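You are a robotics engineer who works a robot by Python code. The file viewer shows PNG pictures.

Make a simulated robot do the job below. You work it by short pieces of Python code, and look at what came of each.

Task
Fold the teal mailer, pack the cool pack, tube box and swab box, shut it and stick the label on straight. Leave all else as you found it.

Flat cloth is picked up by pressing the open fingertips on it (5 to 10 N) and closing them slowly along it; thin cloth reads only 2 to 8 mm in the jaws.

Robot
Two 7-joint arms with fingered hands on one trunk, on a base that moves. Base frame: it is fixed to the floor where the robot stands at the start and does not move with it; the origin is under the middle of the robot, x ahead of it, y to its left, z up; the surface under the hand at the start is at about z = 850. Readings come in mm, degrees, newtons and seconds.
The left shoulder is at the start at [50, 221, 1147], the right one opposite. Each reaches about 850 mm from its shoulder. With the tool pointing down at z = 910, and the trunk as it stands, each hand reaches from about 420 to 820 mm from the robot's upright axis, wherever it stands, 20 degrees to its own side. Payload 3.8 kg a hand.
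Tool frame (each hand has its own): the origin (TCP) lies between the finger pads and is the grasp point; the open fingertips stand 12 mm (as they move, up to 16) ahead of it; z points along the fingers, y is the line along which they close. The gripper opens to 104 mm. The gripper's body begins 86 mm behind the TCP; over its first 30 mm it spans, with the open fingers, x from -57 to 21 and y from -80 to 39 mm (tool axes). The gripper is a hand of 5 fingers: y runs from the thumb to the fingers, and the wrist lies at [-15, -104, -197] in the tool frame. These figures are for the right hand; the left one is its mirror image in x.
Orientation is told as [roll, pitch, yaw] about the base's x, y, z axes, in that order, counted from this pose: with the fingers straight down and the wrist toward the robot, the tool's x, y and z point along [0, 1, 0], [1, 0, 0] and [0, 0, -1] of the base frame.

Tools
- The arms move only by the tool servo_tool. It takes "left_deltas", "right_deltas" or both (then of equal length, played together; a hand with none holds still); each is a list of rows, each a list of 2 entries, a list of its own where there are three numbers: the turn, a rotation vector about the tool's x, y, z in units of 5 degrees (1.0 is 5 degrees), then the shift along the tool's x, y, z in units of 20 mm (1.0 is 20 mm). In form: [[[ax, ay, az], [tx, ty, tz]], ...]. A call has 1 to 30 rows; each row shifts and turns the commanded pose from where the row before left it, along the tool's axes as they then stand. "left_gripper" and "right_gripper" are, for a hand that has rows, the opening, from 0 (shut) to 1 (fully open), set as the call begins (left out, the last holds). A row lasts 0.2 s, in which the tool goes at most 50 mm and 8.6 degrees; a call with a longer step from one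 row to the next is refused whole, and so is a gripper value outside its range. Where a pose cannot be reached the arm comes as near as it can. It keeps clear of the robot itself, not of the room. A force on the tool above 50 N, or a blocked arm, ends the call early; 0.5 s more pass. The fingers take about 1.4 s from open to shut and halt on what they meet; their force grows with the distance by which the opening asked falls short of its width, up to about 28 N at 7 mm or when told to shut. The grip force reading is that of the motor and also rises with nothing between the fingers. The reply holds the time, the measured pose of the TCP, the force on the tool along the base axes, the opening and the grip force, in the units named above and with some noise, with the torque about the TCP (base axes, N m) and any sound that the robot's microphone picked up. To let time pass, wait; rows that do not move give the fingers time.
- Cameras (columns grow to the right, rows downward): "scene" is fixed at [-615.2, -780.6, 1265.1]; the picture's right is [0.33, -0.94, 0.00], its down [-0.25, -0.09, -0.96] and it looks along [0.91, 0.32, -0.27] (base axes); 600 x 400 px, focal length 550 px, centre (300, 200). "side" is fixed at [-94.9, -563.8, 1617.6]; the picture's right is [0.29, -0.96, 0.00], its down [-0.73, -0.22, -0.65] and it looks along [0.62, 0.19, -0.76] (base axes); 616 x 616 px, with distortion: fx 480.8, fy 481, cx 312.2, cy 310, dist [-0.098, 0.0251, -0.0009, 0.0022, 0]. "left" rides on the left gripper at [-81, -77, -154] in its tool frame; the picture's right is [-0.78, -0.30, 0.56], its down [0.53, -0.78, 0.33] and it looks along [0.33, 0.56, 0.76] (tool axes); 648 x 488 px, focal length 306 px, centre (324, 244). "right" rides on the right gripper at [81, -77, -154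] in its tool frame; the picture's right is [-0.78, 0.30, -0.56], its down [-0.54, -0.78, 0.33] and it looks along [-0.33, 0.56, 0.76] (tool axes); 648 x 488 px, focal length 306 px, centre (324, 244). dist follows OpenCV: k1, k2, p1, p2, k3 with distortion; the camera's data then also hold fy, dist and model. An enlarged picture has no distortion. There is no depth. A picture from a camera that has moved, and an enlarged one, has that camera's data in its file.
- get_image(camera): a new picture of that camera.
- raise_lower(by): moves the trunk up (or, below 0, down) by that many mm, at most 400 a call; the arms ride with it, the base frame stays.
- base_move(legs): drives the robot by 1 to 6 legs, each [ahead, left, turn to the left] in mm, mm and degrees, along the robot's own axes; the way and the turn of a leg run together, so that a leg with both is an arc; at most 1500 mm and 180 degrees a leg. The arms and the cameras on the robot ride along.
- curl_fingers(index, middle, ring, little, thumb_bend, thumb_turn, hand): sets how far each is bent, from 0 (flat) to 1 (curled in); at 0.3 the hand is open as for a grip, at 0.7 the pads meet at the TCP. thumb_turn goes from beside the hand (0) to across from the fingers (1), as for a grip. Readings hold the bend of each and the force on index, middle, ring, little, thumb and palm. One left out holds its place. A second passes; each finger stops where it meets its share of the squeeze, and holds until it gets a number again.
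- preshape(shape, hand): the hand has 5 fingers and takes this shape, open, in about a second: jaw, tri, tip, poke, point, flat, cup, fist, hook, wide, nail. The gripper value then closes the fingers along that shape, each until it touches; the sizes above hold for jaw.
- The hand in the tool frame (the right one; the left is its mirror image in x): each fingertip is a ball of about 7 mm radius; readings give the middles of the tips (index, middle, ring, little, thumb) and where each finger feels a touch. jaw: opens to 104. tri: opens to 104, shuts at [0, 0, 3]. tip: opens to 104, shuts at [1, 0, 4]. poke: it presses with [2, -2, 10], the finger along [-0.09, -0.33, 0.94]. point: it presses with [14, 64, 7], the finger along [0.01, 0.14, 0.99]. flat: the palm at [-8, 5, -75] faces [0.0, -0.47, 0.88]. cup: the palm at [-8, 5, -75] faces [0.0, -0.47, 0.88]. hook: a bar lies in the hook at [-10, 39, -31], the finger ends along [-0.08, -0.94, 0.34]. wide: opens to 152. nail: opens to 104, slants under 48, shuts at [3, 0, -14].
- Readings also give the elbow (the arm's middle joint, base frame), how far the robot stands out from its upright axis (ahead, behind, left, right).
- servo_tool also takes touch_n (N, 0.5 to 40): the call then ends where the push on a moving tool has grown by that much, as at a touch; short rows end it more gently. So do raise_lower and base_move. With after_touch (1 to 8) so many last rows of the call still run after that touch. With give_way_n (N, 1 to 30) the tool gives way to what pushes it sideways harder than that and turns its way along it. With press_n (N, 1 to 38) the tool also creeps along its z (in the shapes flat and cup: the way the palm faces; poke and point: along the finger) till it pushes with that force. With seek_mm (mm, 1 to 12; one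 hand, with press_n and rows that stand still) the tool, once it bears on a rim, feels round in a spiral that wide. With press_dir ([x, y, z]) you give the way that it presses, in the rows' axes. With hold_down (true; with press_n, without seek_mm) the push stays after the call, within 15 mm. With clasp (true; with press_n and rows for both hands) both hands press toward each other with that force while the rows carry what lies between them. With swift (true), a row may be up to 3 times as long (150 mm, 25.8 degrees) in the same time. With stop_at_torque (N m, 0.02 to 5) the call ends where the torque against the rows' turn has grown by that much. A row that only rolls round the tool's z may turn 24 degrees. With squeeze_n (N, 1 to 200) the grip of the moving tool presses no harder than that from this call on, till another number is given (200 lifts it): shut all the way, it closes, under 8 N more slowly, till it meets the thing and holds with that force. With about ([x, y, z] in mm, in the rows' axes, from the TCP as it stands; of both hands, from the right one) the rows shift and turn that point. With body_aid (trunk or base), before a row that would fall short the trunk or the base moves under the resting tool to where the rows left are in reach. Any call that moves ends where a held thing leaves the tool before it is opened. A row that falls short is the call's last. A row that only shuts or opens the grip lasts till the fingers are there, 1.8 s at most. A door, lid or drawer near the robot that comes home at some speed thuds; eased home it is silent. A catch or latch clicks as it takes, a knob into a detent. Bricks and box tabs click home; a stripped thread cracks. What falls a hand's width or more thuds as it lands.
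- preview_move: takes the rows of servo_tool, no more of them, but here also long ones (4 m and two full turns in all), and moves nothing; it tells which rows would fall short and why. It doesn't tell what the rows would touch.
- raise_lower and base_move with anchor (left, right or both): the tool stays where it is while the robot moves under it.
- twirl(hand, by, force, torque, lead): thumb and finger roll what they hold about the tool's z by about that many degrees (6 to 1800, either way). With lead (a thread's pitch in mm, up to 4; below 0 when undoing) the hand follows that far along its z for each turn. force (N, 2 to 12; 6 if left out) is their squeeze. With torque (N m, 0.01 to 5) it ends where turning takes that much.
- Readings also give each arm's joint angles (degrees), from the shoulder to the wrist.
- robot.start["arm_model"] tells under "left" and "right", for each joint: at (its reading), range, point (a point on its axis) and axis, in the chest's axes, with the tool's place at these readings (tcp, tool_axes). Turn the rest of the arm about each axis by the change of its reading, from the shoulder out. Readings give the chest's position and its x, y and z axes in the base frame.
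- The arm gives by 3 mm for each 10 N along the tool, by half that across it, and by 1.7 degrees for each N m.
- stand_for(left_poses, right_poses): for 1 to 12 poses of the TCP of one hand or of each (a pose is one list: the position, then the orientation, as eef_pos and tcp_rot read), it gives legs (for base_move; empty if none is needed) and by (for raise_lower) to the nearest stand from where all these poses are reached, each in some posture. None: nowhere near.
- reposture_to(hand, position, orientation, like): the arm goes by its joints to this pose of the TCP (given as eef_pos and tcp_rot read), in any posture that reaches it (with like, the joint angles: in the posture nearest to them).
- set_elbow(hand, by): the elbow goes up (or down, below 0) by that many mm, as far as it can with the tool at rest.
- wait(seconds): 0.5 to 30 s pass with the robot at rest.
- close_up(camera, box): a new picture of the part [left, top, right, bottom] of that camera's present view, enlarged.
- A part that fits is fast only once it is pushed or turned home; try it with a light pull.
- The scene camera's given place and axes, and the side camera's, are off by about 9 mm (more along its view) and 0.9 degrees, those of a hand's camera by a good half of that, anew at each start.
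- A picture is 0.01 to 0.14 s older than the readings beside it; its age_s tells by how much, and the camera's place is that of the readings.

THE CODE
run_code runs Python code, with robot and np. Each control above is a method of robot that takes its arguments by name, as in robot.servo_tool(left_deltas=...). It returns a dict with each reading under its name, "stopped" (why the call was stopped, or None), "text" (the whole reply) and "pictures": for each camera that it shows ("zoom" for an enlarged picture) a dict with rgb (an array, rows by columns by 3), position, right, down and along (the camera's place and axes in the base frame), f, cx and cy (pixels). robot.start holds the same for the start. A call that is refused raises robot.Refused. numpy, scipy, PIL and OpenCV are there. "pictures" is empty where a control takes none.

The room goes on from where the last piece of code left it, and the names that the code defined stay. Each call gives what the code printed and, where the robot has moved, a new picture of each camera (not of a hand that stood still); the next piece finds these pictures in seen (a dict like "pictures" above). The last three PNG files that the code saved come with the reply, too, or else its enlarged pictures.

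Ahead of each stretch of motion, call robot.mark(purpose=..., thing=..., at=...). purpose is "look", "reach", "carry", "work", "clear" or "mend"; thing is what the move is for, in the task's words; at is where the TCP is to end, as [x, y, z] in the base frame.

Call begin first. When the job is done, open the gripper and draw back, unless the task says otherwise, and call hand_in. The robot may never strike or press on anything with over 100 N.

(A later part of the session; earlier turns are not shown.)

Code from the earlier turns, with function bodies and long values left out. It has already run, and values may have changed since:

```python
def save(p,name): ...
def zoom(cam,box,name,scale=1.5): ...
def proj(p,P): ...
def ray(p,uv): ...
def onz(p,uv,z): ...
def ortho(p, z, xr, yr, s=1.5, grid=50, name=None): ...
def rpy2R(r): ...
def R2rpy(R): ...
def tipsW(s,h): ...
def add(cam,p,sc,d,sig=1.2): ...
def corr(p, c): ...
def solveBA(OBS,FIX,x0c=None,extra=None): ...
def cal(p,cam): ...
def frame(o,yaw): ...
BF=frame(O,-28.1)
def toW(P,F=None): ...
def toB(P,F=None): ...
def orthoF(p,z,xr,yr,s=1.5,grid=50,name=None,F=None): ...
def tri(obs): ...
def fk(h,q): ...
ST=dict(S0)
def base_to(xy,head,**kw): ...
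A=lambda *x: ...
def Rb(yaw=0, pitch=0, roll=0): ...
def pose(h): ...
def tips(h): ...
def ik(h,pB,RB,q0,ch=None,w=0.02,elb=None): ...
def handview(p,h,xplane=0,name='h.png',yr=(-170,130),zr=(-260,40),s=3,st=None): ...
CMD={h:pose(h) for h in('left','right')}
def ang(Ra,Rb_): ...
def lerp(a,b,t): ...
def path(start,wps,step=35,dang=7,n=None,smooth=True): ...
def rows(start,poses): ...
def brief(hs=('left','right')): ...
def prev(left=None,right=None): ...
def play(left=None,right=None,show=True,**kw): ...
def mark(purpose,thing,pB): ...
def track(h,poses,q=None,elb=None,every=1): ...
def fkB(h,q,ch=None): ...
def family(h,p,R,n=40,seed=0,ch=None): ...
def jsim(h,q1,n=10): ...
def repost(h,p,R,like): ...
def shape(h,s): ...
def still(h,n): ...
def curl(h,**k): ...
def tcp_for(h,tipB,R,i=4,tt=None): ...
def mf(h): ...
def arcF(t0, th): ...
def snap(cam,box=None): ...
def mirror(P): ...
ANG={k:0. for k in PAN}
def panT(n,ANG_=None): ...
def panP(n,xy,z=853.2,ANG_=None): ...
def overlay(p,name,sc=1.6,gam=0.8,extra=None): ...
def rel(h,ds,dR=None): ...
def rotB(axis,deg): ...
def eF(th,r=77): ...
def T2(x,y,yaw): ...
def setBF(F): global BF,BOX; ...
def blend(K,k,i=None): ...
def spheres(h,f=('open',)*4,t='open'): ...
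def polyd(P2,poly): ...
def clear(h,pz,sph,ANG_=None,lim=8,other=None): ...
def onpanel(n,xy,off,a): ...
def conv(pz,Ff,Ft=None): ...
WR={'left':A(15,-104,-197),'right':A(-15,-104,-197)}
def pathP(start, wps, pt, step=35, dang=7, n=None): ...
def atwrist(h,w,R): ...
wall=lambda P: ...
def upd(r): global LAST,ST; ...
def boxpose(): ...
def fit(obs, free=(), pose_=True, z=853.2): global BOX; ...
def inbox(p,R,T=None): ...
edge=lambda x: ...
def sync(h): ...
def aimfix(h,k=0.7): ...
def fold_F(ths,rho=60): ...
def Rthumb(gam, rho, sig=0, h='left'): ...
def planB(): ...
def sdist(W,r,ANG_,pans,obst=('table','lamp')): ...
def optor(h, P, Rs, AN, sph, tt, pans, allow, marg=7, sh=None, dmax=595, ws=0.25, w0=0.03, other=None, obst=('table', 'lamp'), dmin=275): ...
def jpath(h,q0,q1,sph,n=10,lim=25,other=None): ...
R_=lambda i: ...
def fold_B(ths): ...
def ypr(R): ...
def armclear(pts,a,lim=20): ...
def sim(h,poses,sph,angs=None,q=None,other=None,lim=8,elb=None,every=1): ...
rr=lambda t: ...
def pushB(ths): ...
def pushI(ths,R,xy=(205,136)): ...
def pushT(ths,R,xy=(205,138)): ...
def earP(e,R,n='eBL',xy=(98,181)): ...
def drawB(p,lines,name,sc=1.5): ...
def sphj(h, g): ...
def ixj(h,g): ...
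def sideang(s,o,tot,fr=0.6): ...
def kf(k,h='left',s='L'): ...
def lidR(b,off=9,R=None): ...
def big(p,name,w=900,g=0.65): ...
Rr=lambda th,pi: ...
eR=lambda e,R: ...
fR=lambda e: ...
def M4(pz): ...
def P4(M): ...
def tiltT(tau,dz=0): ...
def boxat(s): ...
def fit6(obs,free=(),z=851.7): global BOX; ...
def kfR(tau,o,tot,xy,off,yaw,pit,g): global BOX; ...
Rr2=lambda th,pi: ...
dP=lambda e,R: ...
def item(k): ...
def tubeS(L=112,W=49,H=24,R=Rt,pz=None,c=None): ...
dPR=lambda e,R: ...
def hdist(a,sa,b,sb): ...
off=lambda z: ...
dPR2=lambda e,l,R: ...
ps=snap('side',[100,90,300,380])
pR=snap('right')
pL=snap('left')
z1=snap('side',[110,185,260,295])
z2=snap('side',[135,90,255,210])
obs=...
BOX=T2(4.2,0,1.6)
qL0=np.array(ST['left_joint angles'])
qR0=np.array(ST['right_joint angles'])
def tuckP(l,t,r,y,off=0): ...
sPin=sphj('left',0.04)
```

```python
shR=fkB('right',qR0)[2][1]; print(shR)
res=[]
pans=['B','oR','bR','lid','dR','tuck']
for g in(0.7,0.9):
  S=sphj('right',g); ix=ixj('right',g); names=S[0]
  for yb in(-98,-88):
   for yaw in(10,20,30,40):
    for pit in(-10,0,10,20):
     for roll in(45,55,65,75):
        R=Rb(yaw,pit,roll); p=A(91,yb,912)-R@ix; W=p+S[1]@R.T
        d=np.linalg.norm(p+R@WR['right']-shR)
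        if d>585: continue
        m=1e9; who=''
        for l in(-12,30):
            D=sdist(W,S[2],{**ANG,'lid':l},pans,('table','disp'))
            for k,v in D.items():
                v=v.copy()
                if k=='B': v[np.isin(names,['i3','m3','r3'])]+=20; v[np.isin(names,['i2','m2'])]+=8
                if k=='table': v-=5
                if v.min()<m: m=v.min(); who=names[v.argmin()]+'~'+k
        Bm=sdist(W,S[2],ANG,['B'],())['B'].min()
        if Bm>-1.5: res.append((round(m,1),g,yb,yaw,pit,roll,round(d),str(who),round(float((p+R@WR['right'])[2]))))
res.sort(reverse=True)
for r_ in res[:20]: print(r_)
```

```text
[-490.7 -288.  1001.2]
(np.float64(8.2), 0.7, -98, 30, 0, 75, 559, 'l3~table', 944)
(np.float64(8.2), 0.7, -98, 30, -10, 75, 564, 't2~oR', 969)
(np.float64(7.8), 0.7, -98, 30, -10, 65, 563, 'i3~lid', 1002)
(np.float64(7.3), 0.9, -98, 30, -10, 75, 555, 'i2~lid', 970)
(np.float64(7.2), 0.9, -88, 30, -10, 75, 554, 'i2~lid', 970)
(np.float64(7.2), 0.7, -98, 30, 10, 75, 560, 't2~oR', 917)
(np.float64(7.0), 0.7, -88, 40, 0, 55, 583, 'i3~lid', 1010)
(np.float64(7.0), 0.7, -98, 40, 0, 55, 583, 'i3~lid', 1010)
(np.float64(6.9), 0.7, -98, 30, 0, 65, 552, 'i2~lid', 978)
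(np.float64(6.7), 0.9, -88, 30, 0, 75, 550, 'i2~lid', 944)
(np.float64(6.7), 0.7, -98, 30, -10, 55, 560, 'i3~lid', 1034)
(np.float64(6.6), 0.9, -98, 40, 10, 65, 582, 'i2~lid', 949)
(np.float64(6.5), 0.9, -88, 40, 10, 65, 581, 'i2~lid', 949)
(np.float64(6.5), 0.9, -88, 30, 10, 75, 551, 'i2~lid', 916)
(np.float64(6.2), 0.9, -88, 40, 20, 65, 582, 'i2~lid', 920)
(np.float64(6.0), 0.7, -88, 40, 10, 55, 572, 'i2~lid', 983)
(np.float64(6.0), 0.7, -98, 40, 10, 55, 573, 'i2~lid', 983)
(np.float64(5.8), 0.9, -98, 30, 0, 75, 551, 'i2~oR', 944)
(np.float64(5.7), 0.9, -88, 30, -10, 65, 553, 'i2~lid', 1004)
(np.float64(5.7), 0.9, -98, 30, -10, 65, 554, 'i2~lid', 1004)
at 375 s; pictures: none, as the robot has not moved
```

```python
gB=0.75; RB=Rb(35,0,60); ixB=ixj('right',gB); sB=sphj('right',gB)
pB=A(92,-94,908)-RB@ixB; print(pB)
p0,R0_=pose('right')
PR=path(CMD['right'],[(A(35,-172,965),Rb(26,7,55)),(pB+A(14,-28,14),Rb(32,2,59)),(pB+A(7,-8,2),RB),(pB+A(1,0,0),RB)],step=20,dang=6)
qR=sim('right',PR,sB,lim=14)
print(tips('right'))
yT=-62; gT=0.45
Rg=Rb(0,20,0); pg=tuckP(-8,0,55,yT)-Rg@A(0,0,3)
sync('left'); CMD['left']=(CMD['left'][0],CMD['left'][1])
PL=path(CMD['left'],[(A(0,-1,950),Rb(-5,0,-4)),(A(5,-20,1060),Rb(-2,6,-2)),(A(35,-52,1160),Rb(0,14,0)),(A(70,yT,1186),Rb(0,18,0)),(A(103,yT,1178),Rg),(pg,Rg)],step=36,dang=7)
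qL=sim('left',PL,sphj('left',gT),lim=18,other=(sB,(pB,RB)))
print(prev(left=PL,right=PR+[PR[-1]]*(len(PL)-len(PR)))[:200])
```

```text
[  57.7 -125.1  904.4]
0 [  22. -162.  974.] q [106  52 -77  91 133 -46  12] e0 el [-308 -517  999]  
1 [  35. -172.  965.] q [104  48 -75  82 137 -53   6] e0 el [-292 -504  992]  
2 [  47. -166.  950.] q [103  43 -75  76 138 -57   3] e0 el [-277 -488  986]  
3 [  58. -160.  936.] q [102  39 -75  69 139 -60   0] e0 el [-261 -470  981] i3~B-:13 i3~lid-:13 i3~oR-:10 m3~oR-:13 i3~bR-:13 i3~dR-:12 
4 [  69. -154.  921.] q [102  34 -75  61 140 -65  -3] e0 el [-246 -448  976]  
5 [  67. -141.  911.] q [101  30 -76  57 141 -67  -3] e0 el [-238 -434  973] i3~B-:11 
6 [  59. -125.  904.] q [101  30 -76  60 141 -66  -2] e0 el [-237 -433  970] i2~B-:8 i3~B-:2 m3~B-:7 i2~lid-:10 i3~lid-:10 i2~eBR+:14 i2~oR+:14 i2~dR+:13 i3~dR+:13 
[[  35.5 -132.7  990.7]
 [  41.2 -142.3  978.2]
 [  46.7 -152.8  967.5]
 [  57.5 -171.1  963.5]
 [ -24.  -158.7  974. ]]
0 [  1.  -1. 940.] q [124  49 -84 113  75 -83  66] e0 el [-227  332 1061]  
1 [  1.  -5. 974.] q [127  46 -83 111  76 -86  66] e0 el [-224  323 1076]  
2 [   3.  -11. 1008.] q [130  43 -81 108  77 -89  66] e0 el [-221  312 1091]  
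3 [   4.  -17. 1042.] q [134  40 -80 104  77 -92  66] e0 el [-220  299 1107]  
4 [   9.  -25. 1074.] q [137  37 -80 100  77 -94  65] e0 el [-218  284 1123]  
5 [  19.  -35. 1106.] q [139  33 -79  94  76 -94  63] e0 el [-217  265 1139]  
6 [  28.  -45. 1137.] q [142  28 -80  88  74 -95  61] e0 el [-218  245 1154]  
7 [  43.  -54. 1166.] q [144  24 -80  81  72 -94  58] e0 el [-219  225 1166]  
8 [  70.  -62. 1186.] q [145  20 -81  73  70 -90  55] e0 el [-218  205 1172]  
9 [ 103.  -62. 1178.] q [143  19 -82  69  67 -86  53] e0 el [-211  198 1165]  
10 [ 111.  -62. 1144.] q [140  21 -84  74  65 -84  56] e0 el [-205  209 1151] i2~tuck-:16 i3~tuck-:15 m3~tuck-:17 r3~tuck-:17 l3~tuck-:16 
every row is in reach
left fingertips at the last pose, as now bent (base frame): [[758.0, -118.0, 1140.0], [765.0, -102.0, 1140.0], [769.0, -87.0, 1142.0], [771.0, -70.0, 1153.0], [725.0, -97.0, 1126
at 375 s; pictures: scene, side
```

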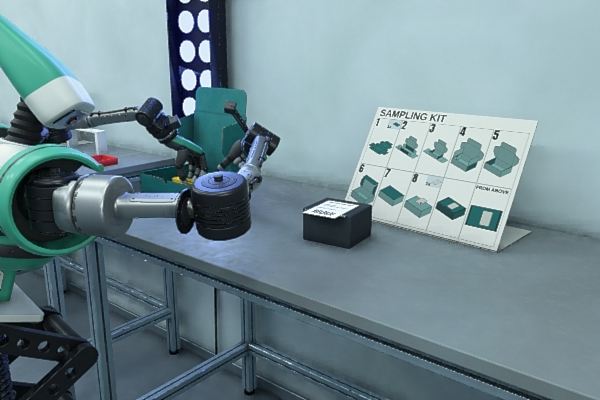

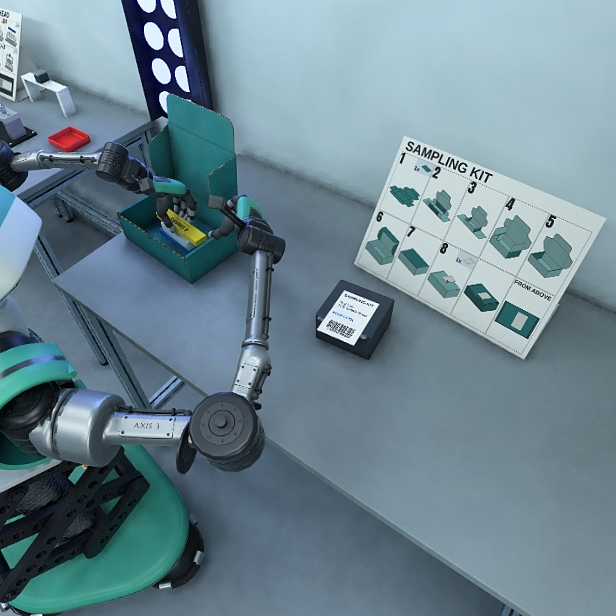

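```python
mark('clear','swab box',(0,-1,950))
play(left=rel('left',[(0,0,5)]))
Fz=ST['left_ft_force'][2]
if Fz>4:
    play(left=rel('left',[(0,0,min(0.4*(Fz-1),4))]))
sync('left')
play(left=still('left',2),left_gripper=gT)
```

```text
left p [  1.   -1.1 906.6] ypr [-6.8 -2.  -4.9] err [-1.4 -0.3 -3.7] 0.5 F [1.4 0.4 4. ] w 25.2 ff [12.9, 4.7, 3.1, 0.1, 19.6, 0.0]
   q [120.6, 49.7, -85.6, 113.9, 72.9, -79.5, 66.0] elbow [-225.7  338.1 1047.1]
  > left_touch: [[-6.1, 14.9, 3.7], [10.5, 13.6, 1.9], [27.1, 12.5, -0.1], -, [-0.5, -17.0, 2.3]]
  > left joints allow a turn about the tool's z of: [180.0, -140.0]
left p [  1.4  -1.2 906.2] ypr [-6.8 -2.  -4.9] err [ 0.4 -0.1 -0.4] 0.0 F [ 0.7 -1.1  0.7] w 48.2 ff [0.0, 0.0, 0.1, 0.0, 0.0, 0.0]
   q [120.5, 49.7, -85.6, 114.0, 72.8, -79.4, 66.0] elbow [-225.7  338.1 1047.1]
  > left_mean force: [-0.03, 0.15, 0.94]
  > right_mean force: [-0.01, -0.12, 0.0]
  > left joints allow a turn about the tool's z of: [170.0, -140.0]
at 378 s; pictures: scene, left, side
```

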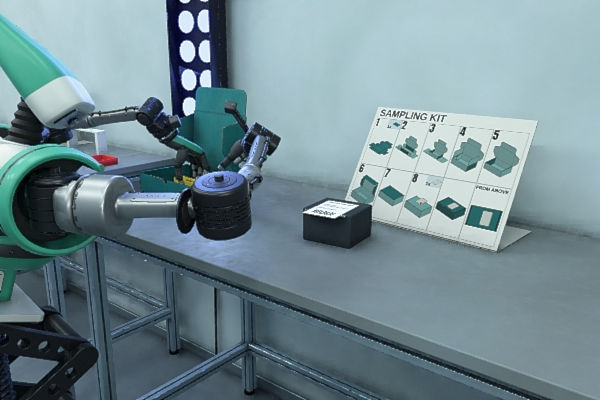

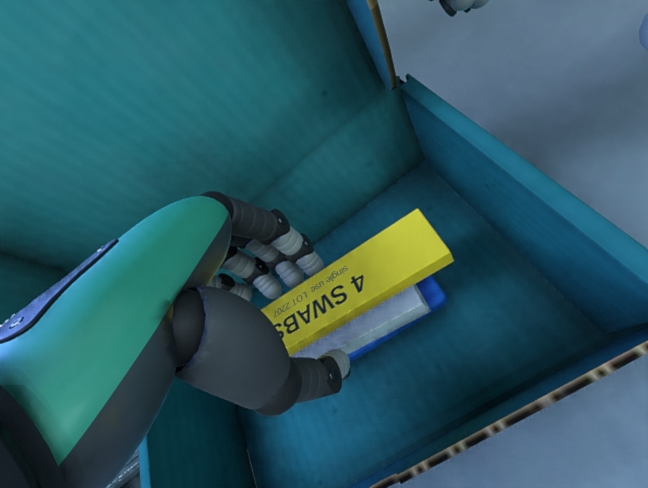

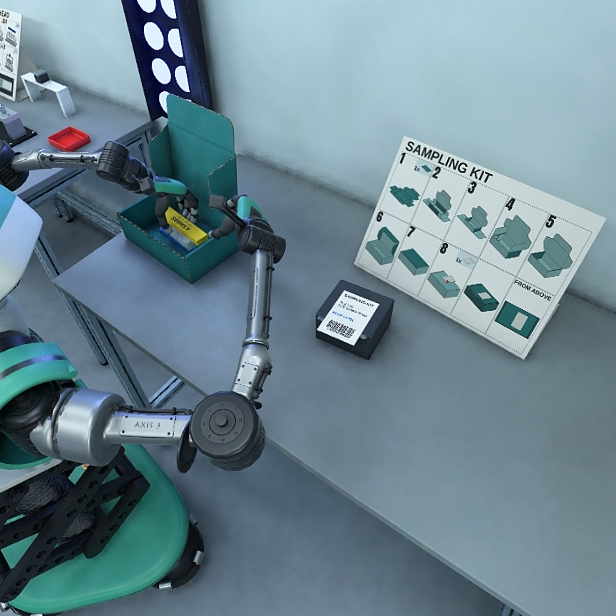

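```python
PL=path(CMD['left'],[(A(1,-1,950),Rb(-6,0,-4)),(A(5,-20,1060),Rb(-2,6,-2)),(A(35,-52,1160),Rb(0,14,0)),(A(70,yT,1186),Rb(0,18,0)),(A(102,yT,1178),Rg),(pg+A(-2,0,2),Rg)],step=32,dang=7)
PR=path(CMD['right'],[(A(33,-176,965),Rb(26,7,55)),(pB+A(14,-32,14),Rb(32,2,59)),(pB+A(9,-10,2),RB),(pB+A(5,0,0),RB)],step=16,dang=6)
mark('reach','tuck flap of the lid',pg)
r=play(left=PL,right=PR,right_gripper=gB)
ps=snap('side',[100,60,300,350]); overlay(ps,'b.png',1.5)
pR=snap('right'); overlay(pR,'a.png',1.5)
pL=snap('left'); overlay(pL,'c.png',1.5)
print(tips('right'),tips('left'))
```

```text
left p [ 108.6  -62.1 1145.3] ypr [ 0.1 19.5 -0.1] err [-0.4 -0.1 -1.1] 0.5 F [0.  0.4 0.4] w 48.2 ff [0.0, 0.1, 0.0, 0.1, 0.0, 0.1]
   q [139.0, 21.4, -82.6, 74.7, 64.6, -84.8, 56.6] elbow [-203.2  207.7 1152.4]
right p [  61.8 -124.   905.3] ypr [34.8 -0.  59.6] err [-0.8  1.1  0.9] 0.5 F [ 0.1 -0.3  0.3] w 77.9 ff [0.0, 0.0, 0.0, 0.1, 0.0, 0.0]
   q [99.9, 29.6, -75.5, 59.1, 139.5, -65.5, -2.1] elbow [-234.6 -428.1  970.8]
  > left joints allow a turn about the tool's z of: [90.0, -60.0]
  > right joints allow a turn about the tool's z of: [90.0, -40.0]
[[  96.2  -92.8  908. ]
 [ 101.2  -99.8  894. ]
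 [ 107.2 -108.2  881.7]
 [ 120.6 -124.   874.9]
 [  22.2 -148.3  903.7]] [[ 138.1  -67.8 1151.4]
 [ 139.5  -51.  1151.9]
 [ 138.1  -34.6 1155.6]
 [ 136.6  -18.9 1167.9]
 [  79.4  -61.8 1132.2]]
at 381 s; pictures: scene, right, left, side, b.png, a.png, c.png
```

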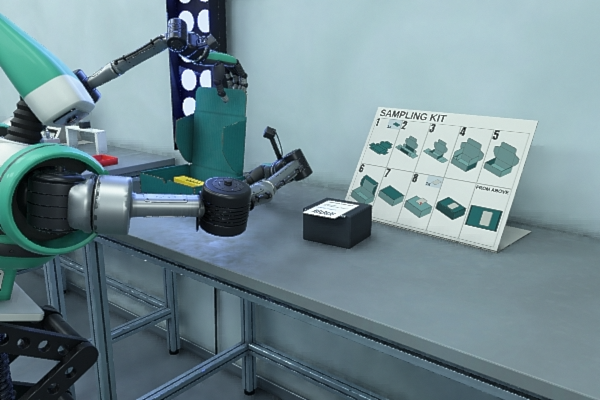

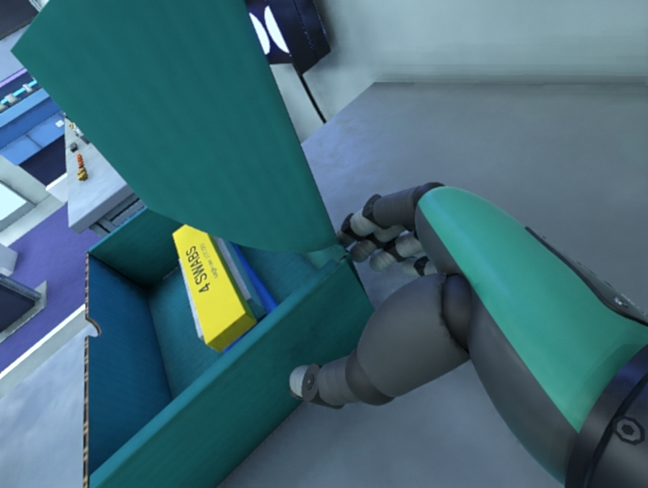

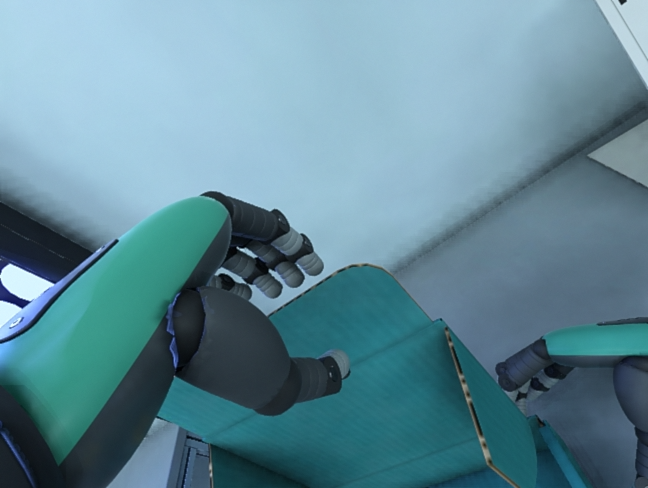

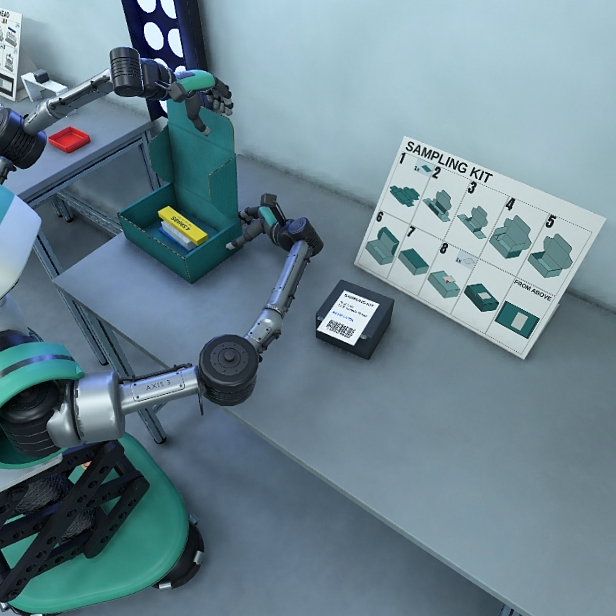

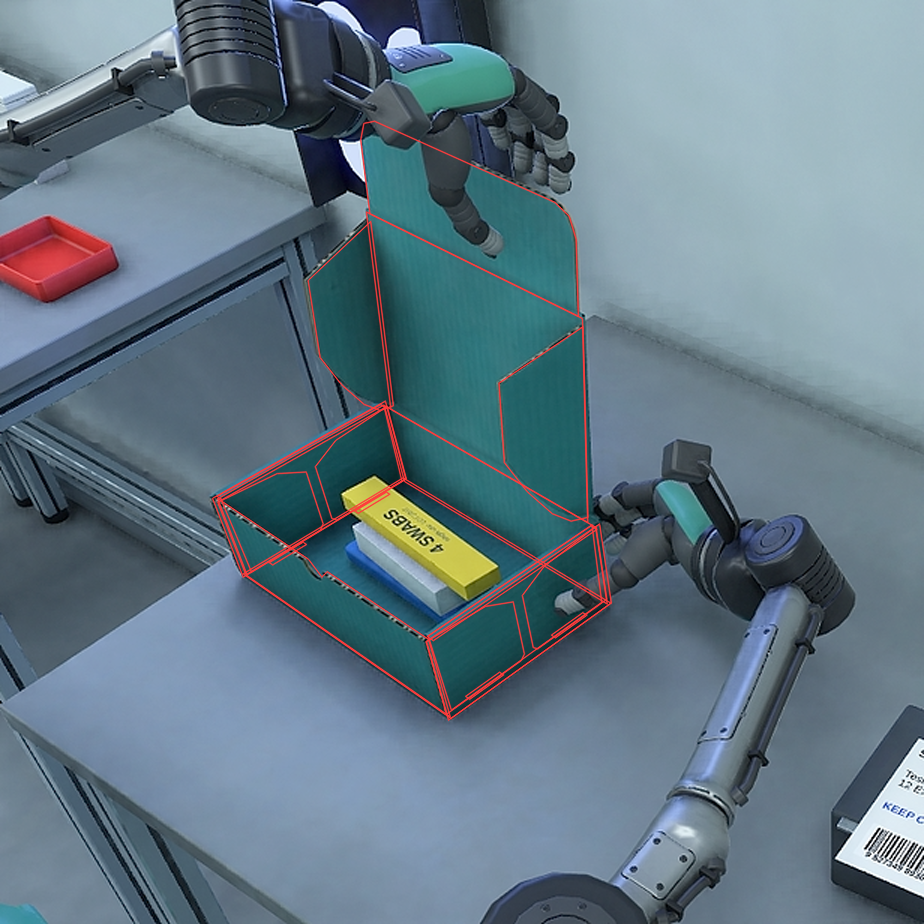

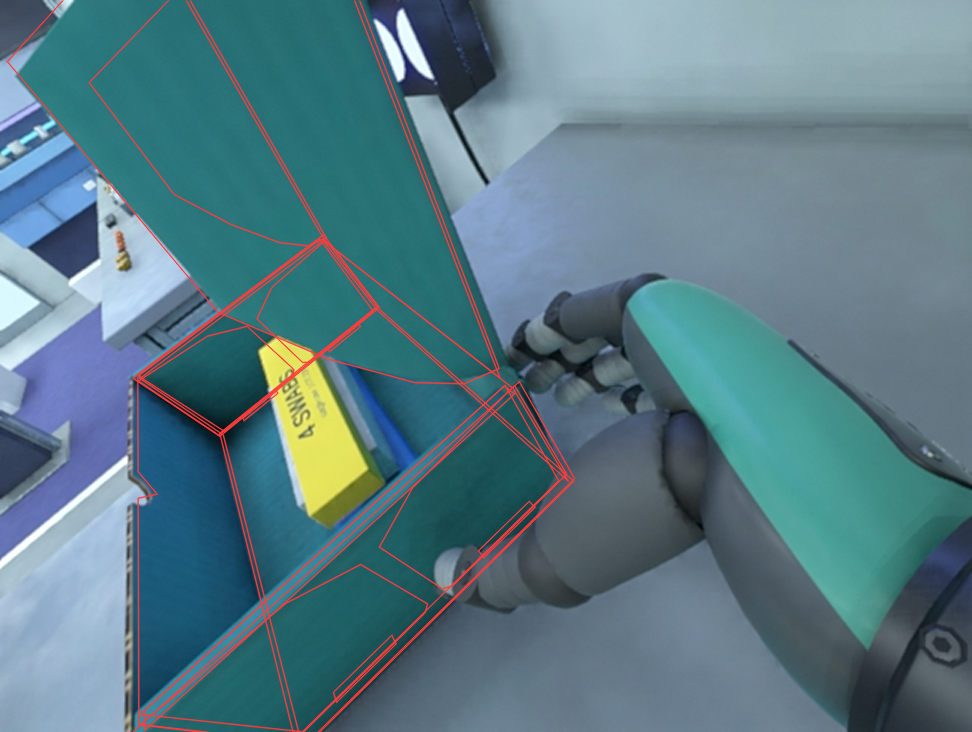

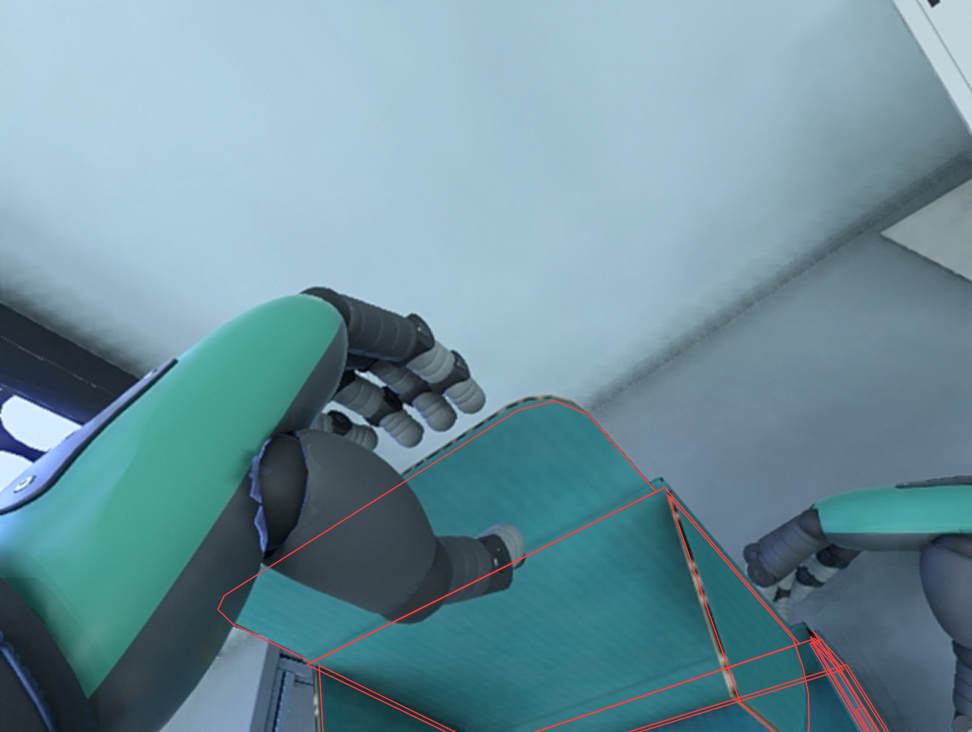

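```python
eL=pose('left')[0]-CMD['left'][0]
TP=lambda l,t,p,dz=0,r=55:(tuckP(l,t,r,yT)-Rb(0,p,0)@A(0,0,3)-eL+A(0,0,dz),Rb(0,p,0))
play(left=[TP(-8,0,20)]*5,right=rel('right',[(-2,0,0),(-4,0,0)]),left_gripper=0.0,squeeze_n=200)
mark('work','tuck flap of the lid',TP(3,95,74)[0])
seq=[(-8,7,26,-1),(-8,16,32,-2),(-7.5,27,38,-2),(-7,38,45,-1)]
r=play(left=[TP(*s) for s in seq])
ANG.update(lid=-7,tuck=38)
ps=snap('side',[100,60,300,350]); overlay(ps,'b.png',1.5)
pL=snap('left'); overlay(pL,'c.png',1.5)
```

```text
left p [ 110.4  -61.2 1142.3] ypr [ 0.1 19.5 -0.1] err [-1.   0.7 -3.2] 0.5 F [ 0.1  0.  -0.2] w 16.3 ff [0.1, 0.1, 0.0, 0.0, 0.1, 0.1]
   q [138.8, 21.4, -82.6, 74.5, 64.4, -84.6, 56.5] elbow [-201.7  210.1 1149.5]
right p [  57.9 -124.1  905.6] ypr [34.8 -0.  59.6] err [-0.8  1.1  1.2] 0.5 F [ 0.9  0.3 -0.7] w 77.8 ff [0.2, 0.0, 0.0, 0.1, 0.0, 0.1]
   q [99.7, 30.6, -75.4, 60.9, 139.3, -65.0, -1.5] elbow [-237.5 -434.2  969.2]
  > left_mean force: [0.06, 0.05, 0.09]
  > right_mean force: [0.28, 0.21, 0.2]
  > left joints allow a turn about the tool's z of: [90.0, -70.0]
  > right joints allow a turn about the tool's z of: [90.0, -40.0]
left p [  69.5  -61.7 1137.3] ypr [-0.6 44.9 -0.2] err [-2.1  0.3  0.4] 0.8 F [-1.9  0.5  6.9] w 1.0 ff [14.8, 4.8, 6.2, 3.4, 28.0, 0.1]
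   q [139.6, 33.5, -88.7, 107.1, 39.7, -82.4, 79.4] elbow [-217.7  269.4 1136.2]
  > left_touch: [[-4.8, -1.5, 2.3], [10.0, 0.3, -0.3], [28.1, 0.0, 0.2], [42.7, 6.0, -14.2], [0.0, -4.8, 3.9]]
  > right_touch: [[7.8, 40.8, 7.2], -, -, -, -]
  > left joints allow a turn about the tool's z of: [210.0, -120.0]
at 384 s; pictures: scene, right, left, side, b.png, c.png
```

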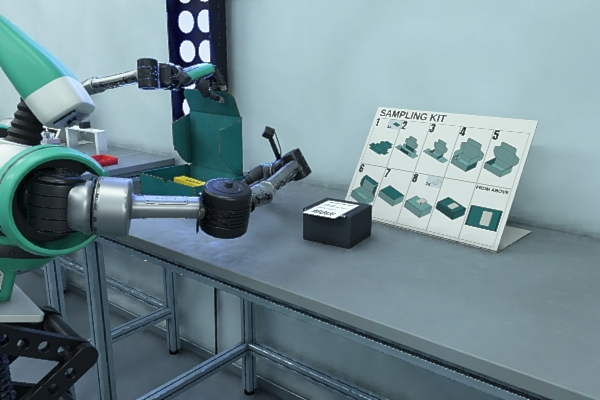

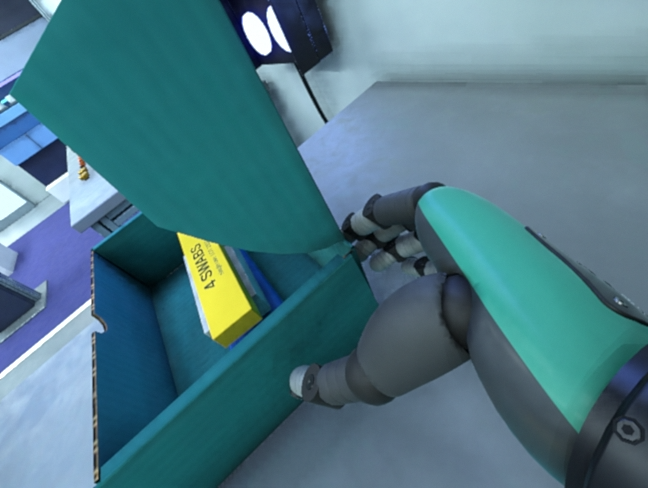

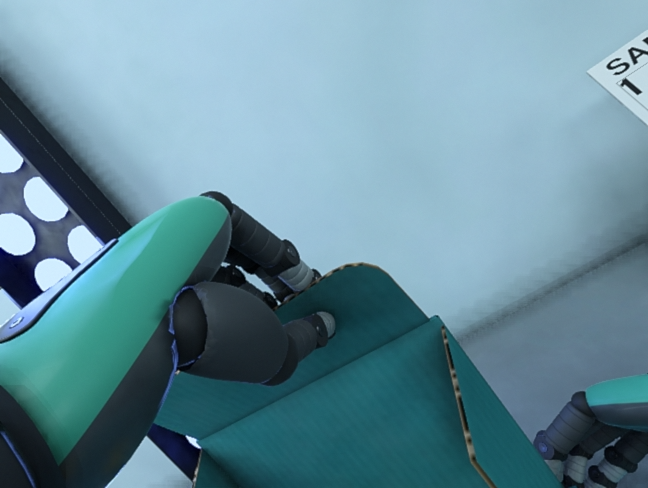

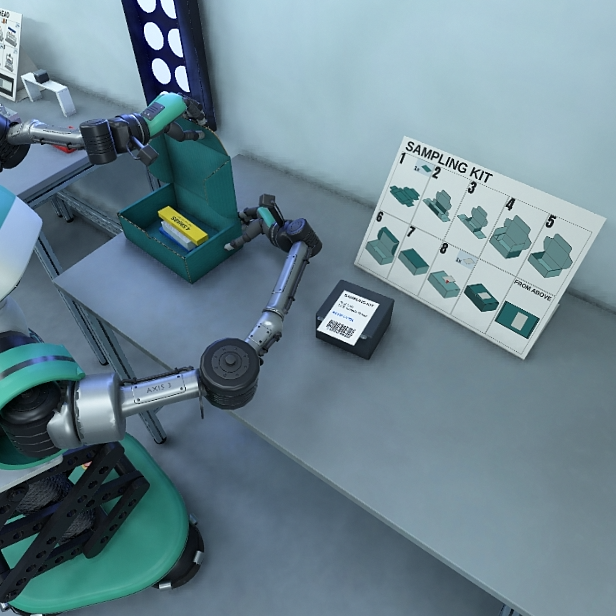

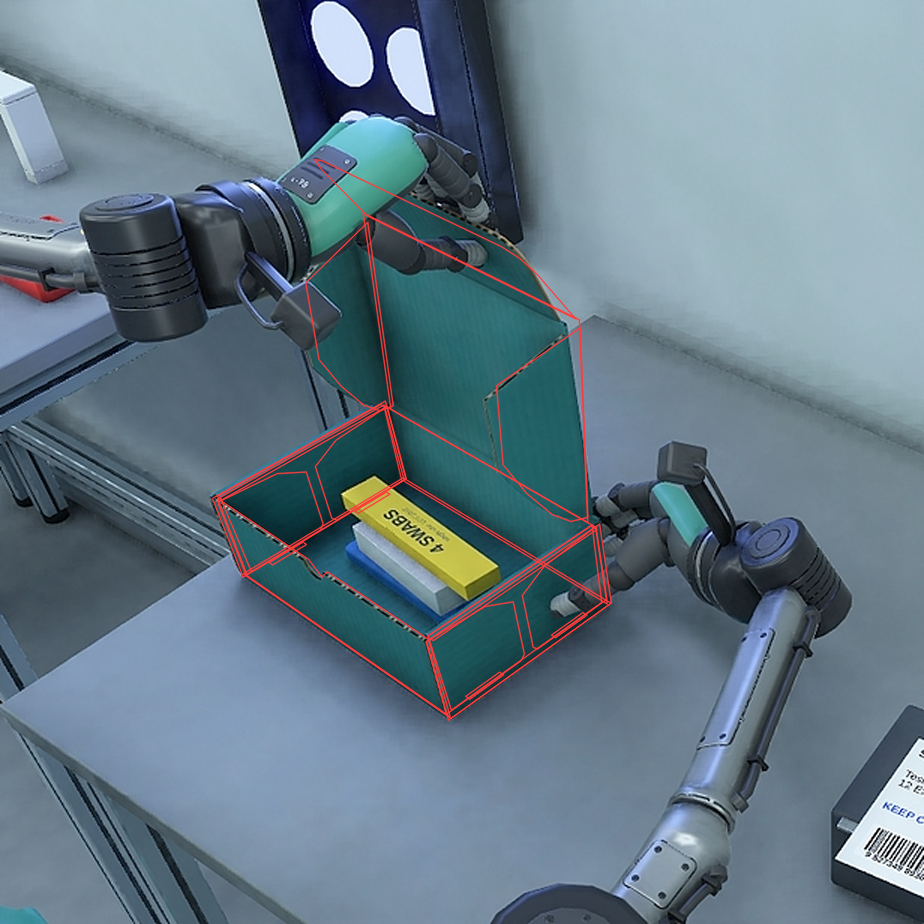

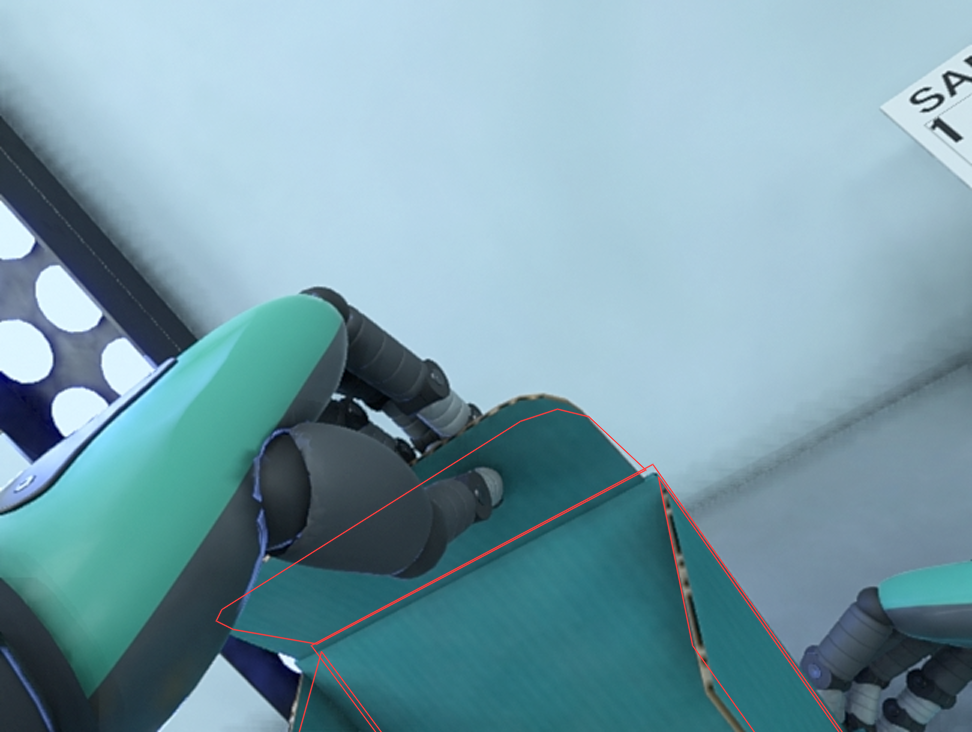

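```python
fit([(ps,1.5,{('lid',319,-115):(566,324),('dR',289,-183):(485,399)}),(pL,1.5,{('lid',319,-115):(653,474),('tuck',390,-92):(519,399),('tuck',390,92):(233,620),('lid',319,115):(297,663)})][:1]+[(pL,1.5,{('lid',319,-115):(653,474),('tuck',390,-92):(519,399),('lid',319,115):(297,663)})],free=('lid','tuck'),pose_=False,z=851.7)
overlay(pL,'c.png',1.5); overlay(ps,'b.png',1.5)
T=panT('tuck'); loc=lambda P:(np.atleast_2d(P)-T[:3,3])@T[:3,:3]-A(319,0,851.7)
print(loc(tips('left'))); p,R=pose('left'); print(loc(p+R@A(0,-2,3)))
print(ST.get('left_ft_torque'))
```

```text
box [-0.  0.  0.] {'lid': np.float64(-2.6), 'tuck': np.float64(21.2)} res px [  1.   1.   2.  -0.   3.   2. -11.   1.   3.  -3.]
[[ 50.9 -66.8  -0.6]
 [ 52.3 -51.8  -1.8]
 [ 52.5 -33.5  -1.7]
 [ 66.6 -18.8  -0.4]
 [ 45.7 -60.5  10.4]]
[[ 49.  -61.7   3.6]]
None
at 384 s; pictures: c.png, b.png
```

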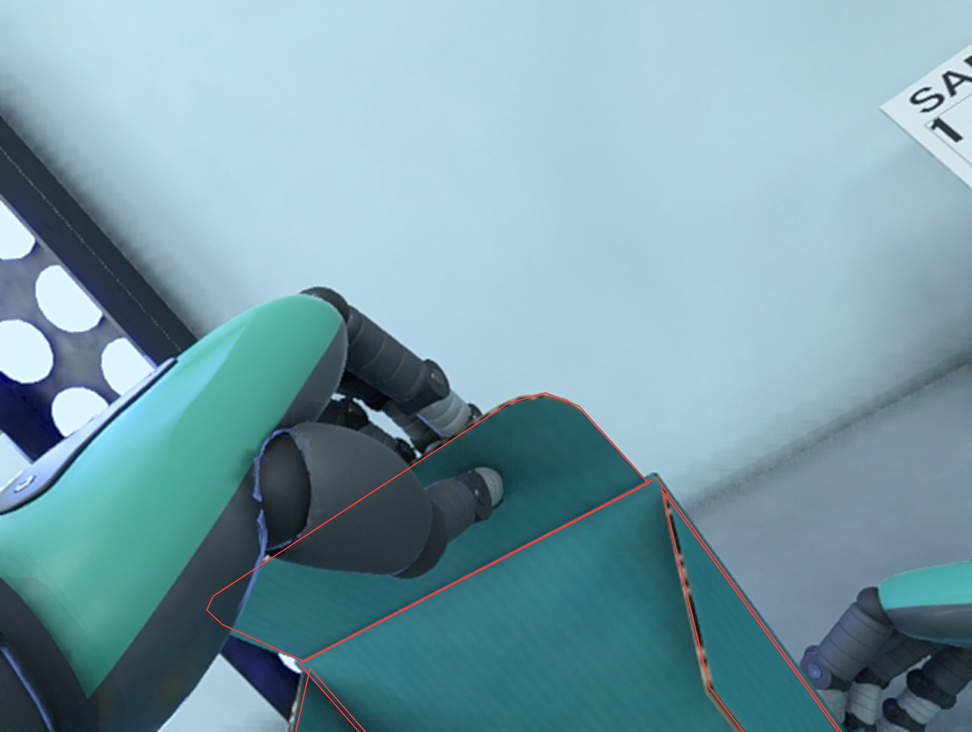

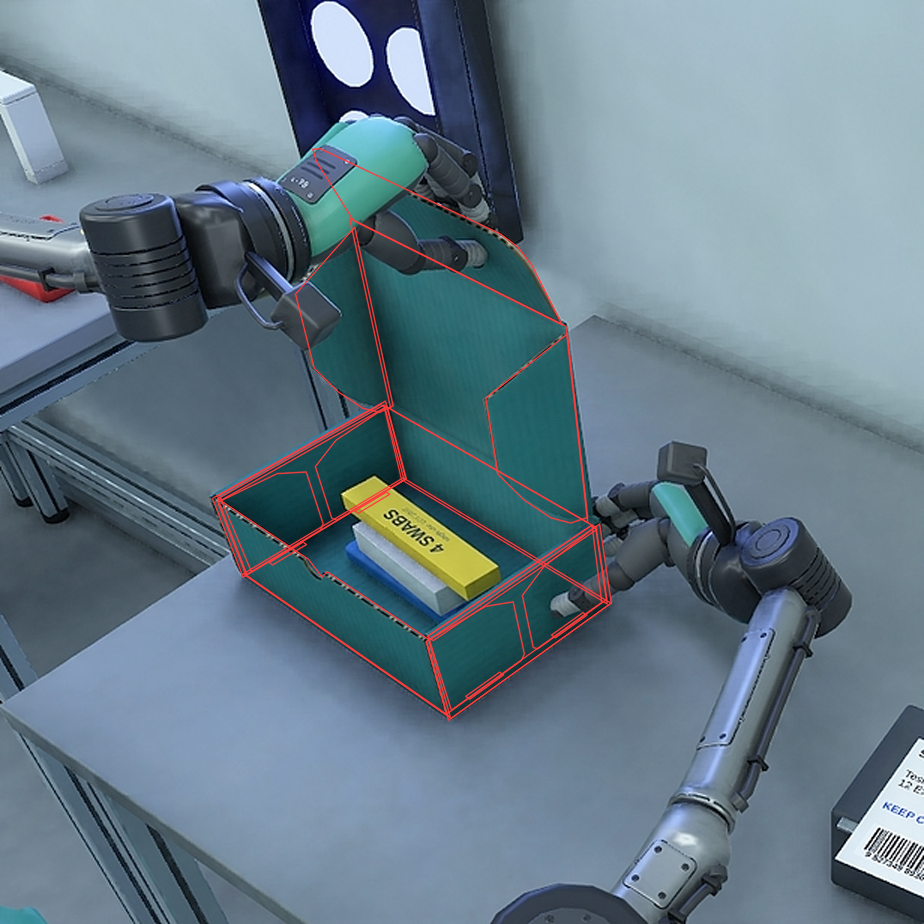

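```python
pin=A(0,-2,3); d0=CMD['left'][0]+CMD['left'][1]@pin-tuckP(-2.6,22,49,yT); print(d0)
TP=lambda l,t,p,r=49:(tuckP(l,t,r,yT)+d0-Rb(0,p,0)@pin,Rb(0,p,0))
seq=[(-3,35,52),(-3,48,59),(-2,60,66),(-1,72,72),(0,83,77),(0,93,81)]
P=[TP(*s) for s in seq]
q=sim('left',P,sPin,angs=[{'lid':l,'tuck':t} for l,t,p in seq],lim=0,other=(sB,pose('right')))
t=prev(left=P); print(t[:100])
if t.startswith('every'):
    r=play(left=P)
    ANG.update(lid=0,tuck=93)
    ps=snap('side',[100,60,300,350]); overlay(ps,'b.png',1.5)
    pL=snap('left'); overlay(pL,'c.png',1.5)
```

```text
[-0.8  0.1 -1.4]
0 [  63.  -62. 1132.] q [139  34 -91 113  30 -84  85] e0 el [-215  275 1130] l3~tuck-:-2 
1 [  53.  -62. 1125.] q [138  35 -94 118  21 -87  90] e0 el [-214  279 1123] l3~tuck-:-0 
2 [  43.  -62. 1116.] q [137  36 -98 122  10 -90  95] e0 el [-211  281 1116]  
3 [  35.  -62. 1106.] q [ 135   35 -102  125    1  -94   98] e0 el [-207  279 1109]  
4 [  30.  -62. 1096.] q [ 134   35 -106  126   -7  -97  101] e0 el [-203  276 1103]  
5 [  30.  -62. 1087.] q [ 133   34 -109  126  -13  -99  103] e0 el [-199  272 1097]  
every row is in reach
left fingertips at the last pose, as now bent (base frame): [[670.0, -77.0, 10
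left p [  27.   -62.6 1085.9] ypr [-0.8 81.6  0.4] err [-2.6 -0.6 -1.3] 0.7 F [-0.6 -0.9  8.3] w 0.7 ff [17.8, 6.2, 9.0, 0.1, 25.3, 0.1]
   q [133.1, 34.1, -110.0, 126.6, -14.2, -99.3, 103.4] elbow [-197.2  272.6 1098.6]
  > left_touch: [[-4.6, -0.4, 4.1], [11.0, -0.7, 2.4], [29.1, -1.3, 1.7], -, [0.3, -5.0, 0.7]]
  > right_touch: [[9.2, 40.6, 6.3], -, -, -, -]
  > left joints allow a turn about the tool's z of: [90.0, -110.0]
at 386 s; pictures: scene, left, side, b.png, c.png
```

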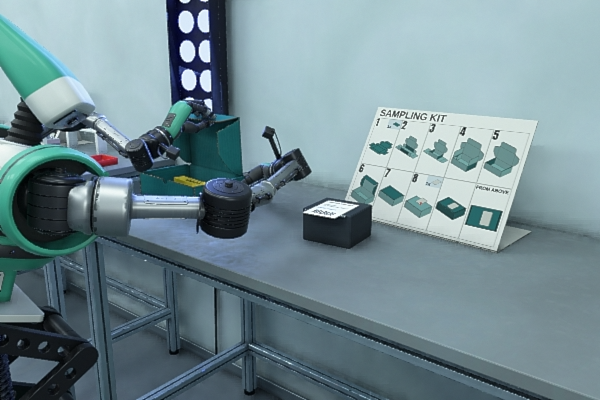

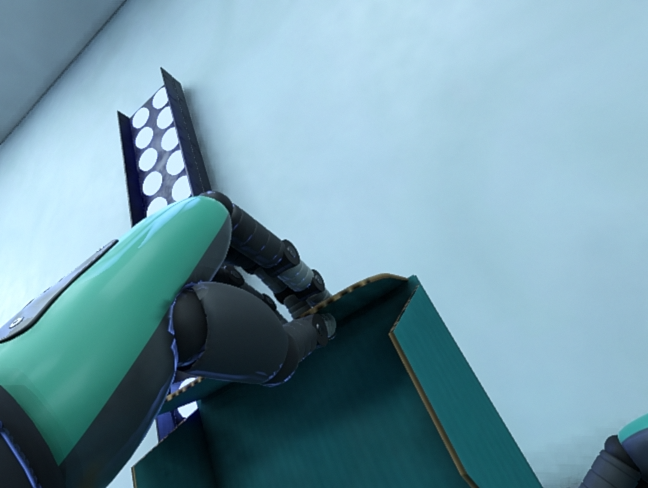

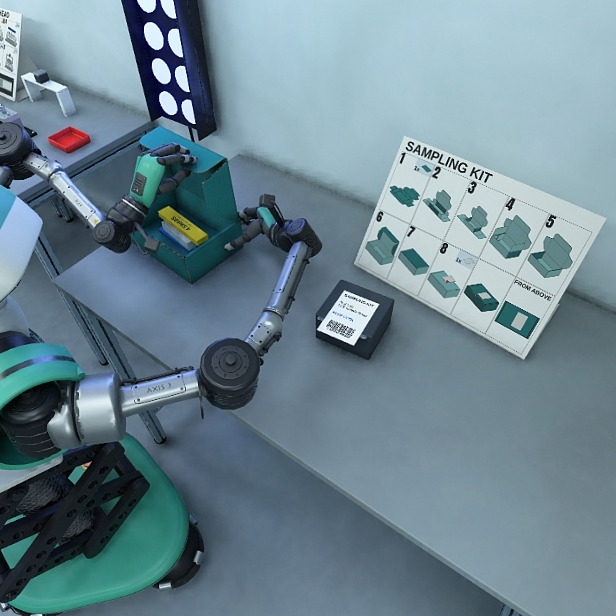

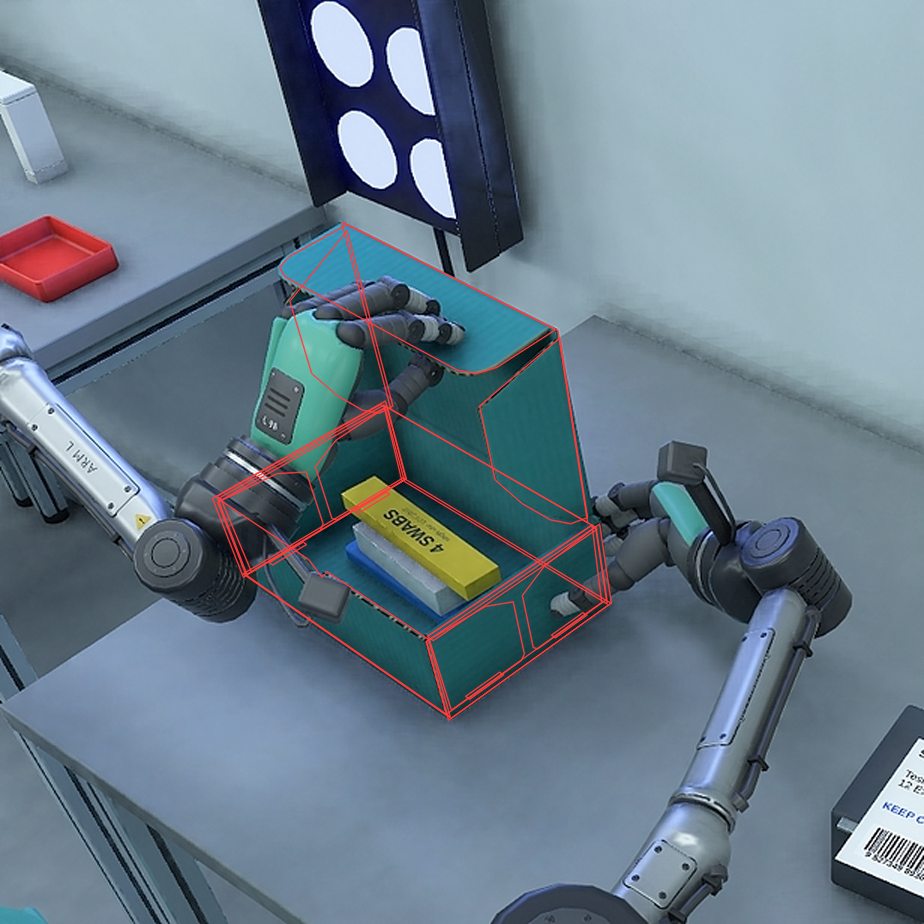

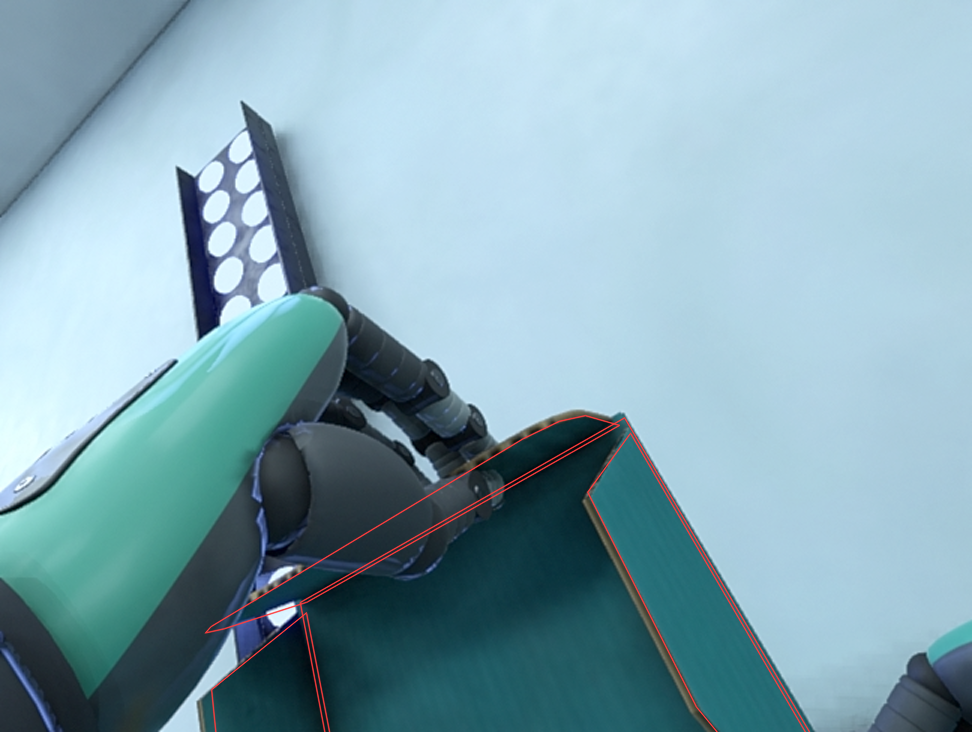

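```python
gC=0.48; thC=A(0,-8-52*gC,3-gC); sC=sphj('left',gC)
THP=lambda x,z,p,y=-66:(A(x,y,z)-Rb(0,p,0)@thC,Rb(0,p,0))
p0,R0_=CMD['left']
P1=[(p0+A(0,0,6),R0_),(p0+A(-1,0,13),R0_),(p0+A(-2,0,19),Rb(0,79,0))]
print(P1[-1][0]+P1[-1][1]@thC)
P2=pathP(P1[-1],[THP(2,1090,68),THP(-6,1118,54),THP(4,1146,41),THP(28,1156,29)],thC,step=22,dang=7.5)
for l,t in[(-8,45),(0,65)]:
    print(l,t); q=sim('left',P1[-1:]+P2,sC,angs=[{'lid':l,'tuck':t}]*20,lim=10,other=(sB,pose('right')))
print(prev(left=P1+P2)[:100])
```

```text
[  23.8  -61.9 1073.3]
-8 45
0 [  28.  -62. 1106.] q [ 135   35 -106  126   -8  -97  101] e0 el [-204  275 1107]  
1 [  18.  -65. 1116.] q [ 137   35 -100  127    4  -96   97] e0 el [-210  278 1116]  
2 [  12.  -66. 1127.] q [138  35 -95 126  15 -95  93] e0 el [-215  278 1125]  
3 [  12.  -66. 1140.] q [140  35 -90 122  27 -93  88] e0 el [-218  277 1133]  
4 [  16.  -66. 1153.] q [141  34 -85 117  36 -92  83] e0 el [-220  273 1140]  
5 [  25.  -66. 1166.] q [142  32 -82 109  45 -91  77] e0 el [-220  264 1147]  
6 [  39.  -66. 1172.] q [142  29 -80 100  52 -90  71] e0 el [-217  251 1151]  
7 [  56.  -66. 1174.] q [141  26 -79  90  58 -90  65] e0 el [-212  235 1154]  
0 65
0 [  28.  -62. 1106.] q [ 135   35 -106  126   -8  -97  101] e0 el [-204  275 1107]  
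1 [  18.  -65. 1116.] q [ 137   35 -100  127    4  -96   97] e0 el [-210  278 1116]  
2 [  12.  -66. 1127.] q [138  35 -95 126  15 -95  93] e0 el [-215  278 1125]  
3 [  12.  -66. 1140.] q [140  35 -90 122  27 -93  88] e0 el [-218  277 1133]  
4 [  16.  -66. 1153.] q [141  34 -85 117  36 -92  83] e0 el [-220  273 1140]  
5 [  25.  -66. 1166.] q [142  32 -82 109  45 -91  77] e0 el [-220  264 1147]  
6 [  39.  -66. 1172.] q [142  29 -80 100  52 -90  71] e0 el [-217  251 1151]  
7 [  56.  -66. 1174.] q [141  26 -79  90  58 -90  65] e0 el [-212  235 1154]  
every row is in reach
left fingertips at the last pose, as now bent (base frame): [[693.0, -92.0, 11
at 386 s; pictures: scene, side
```

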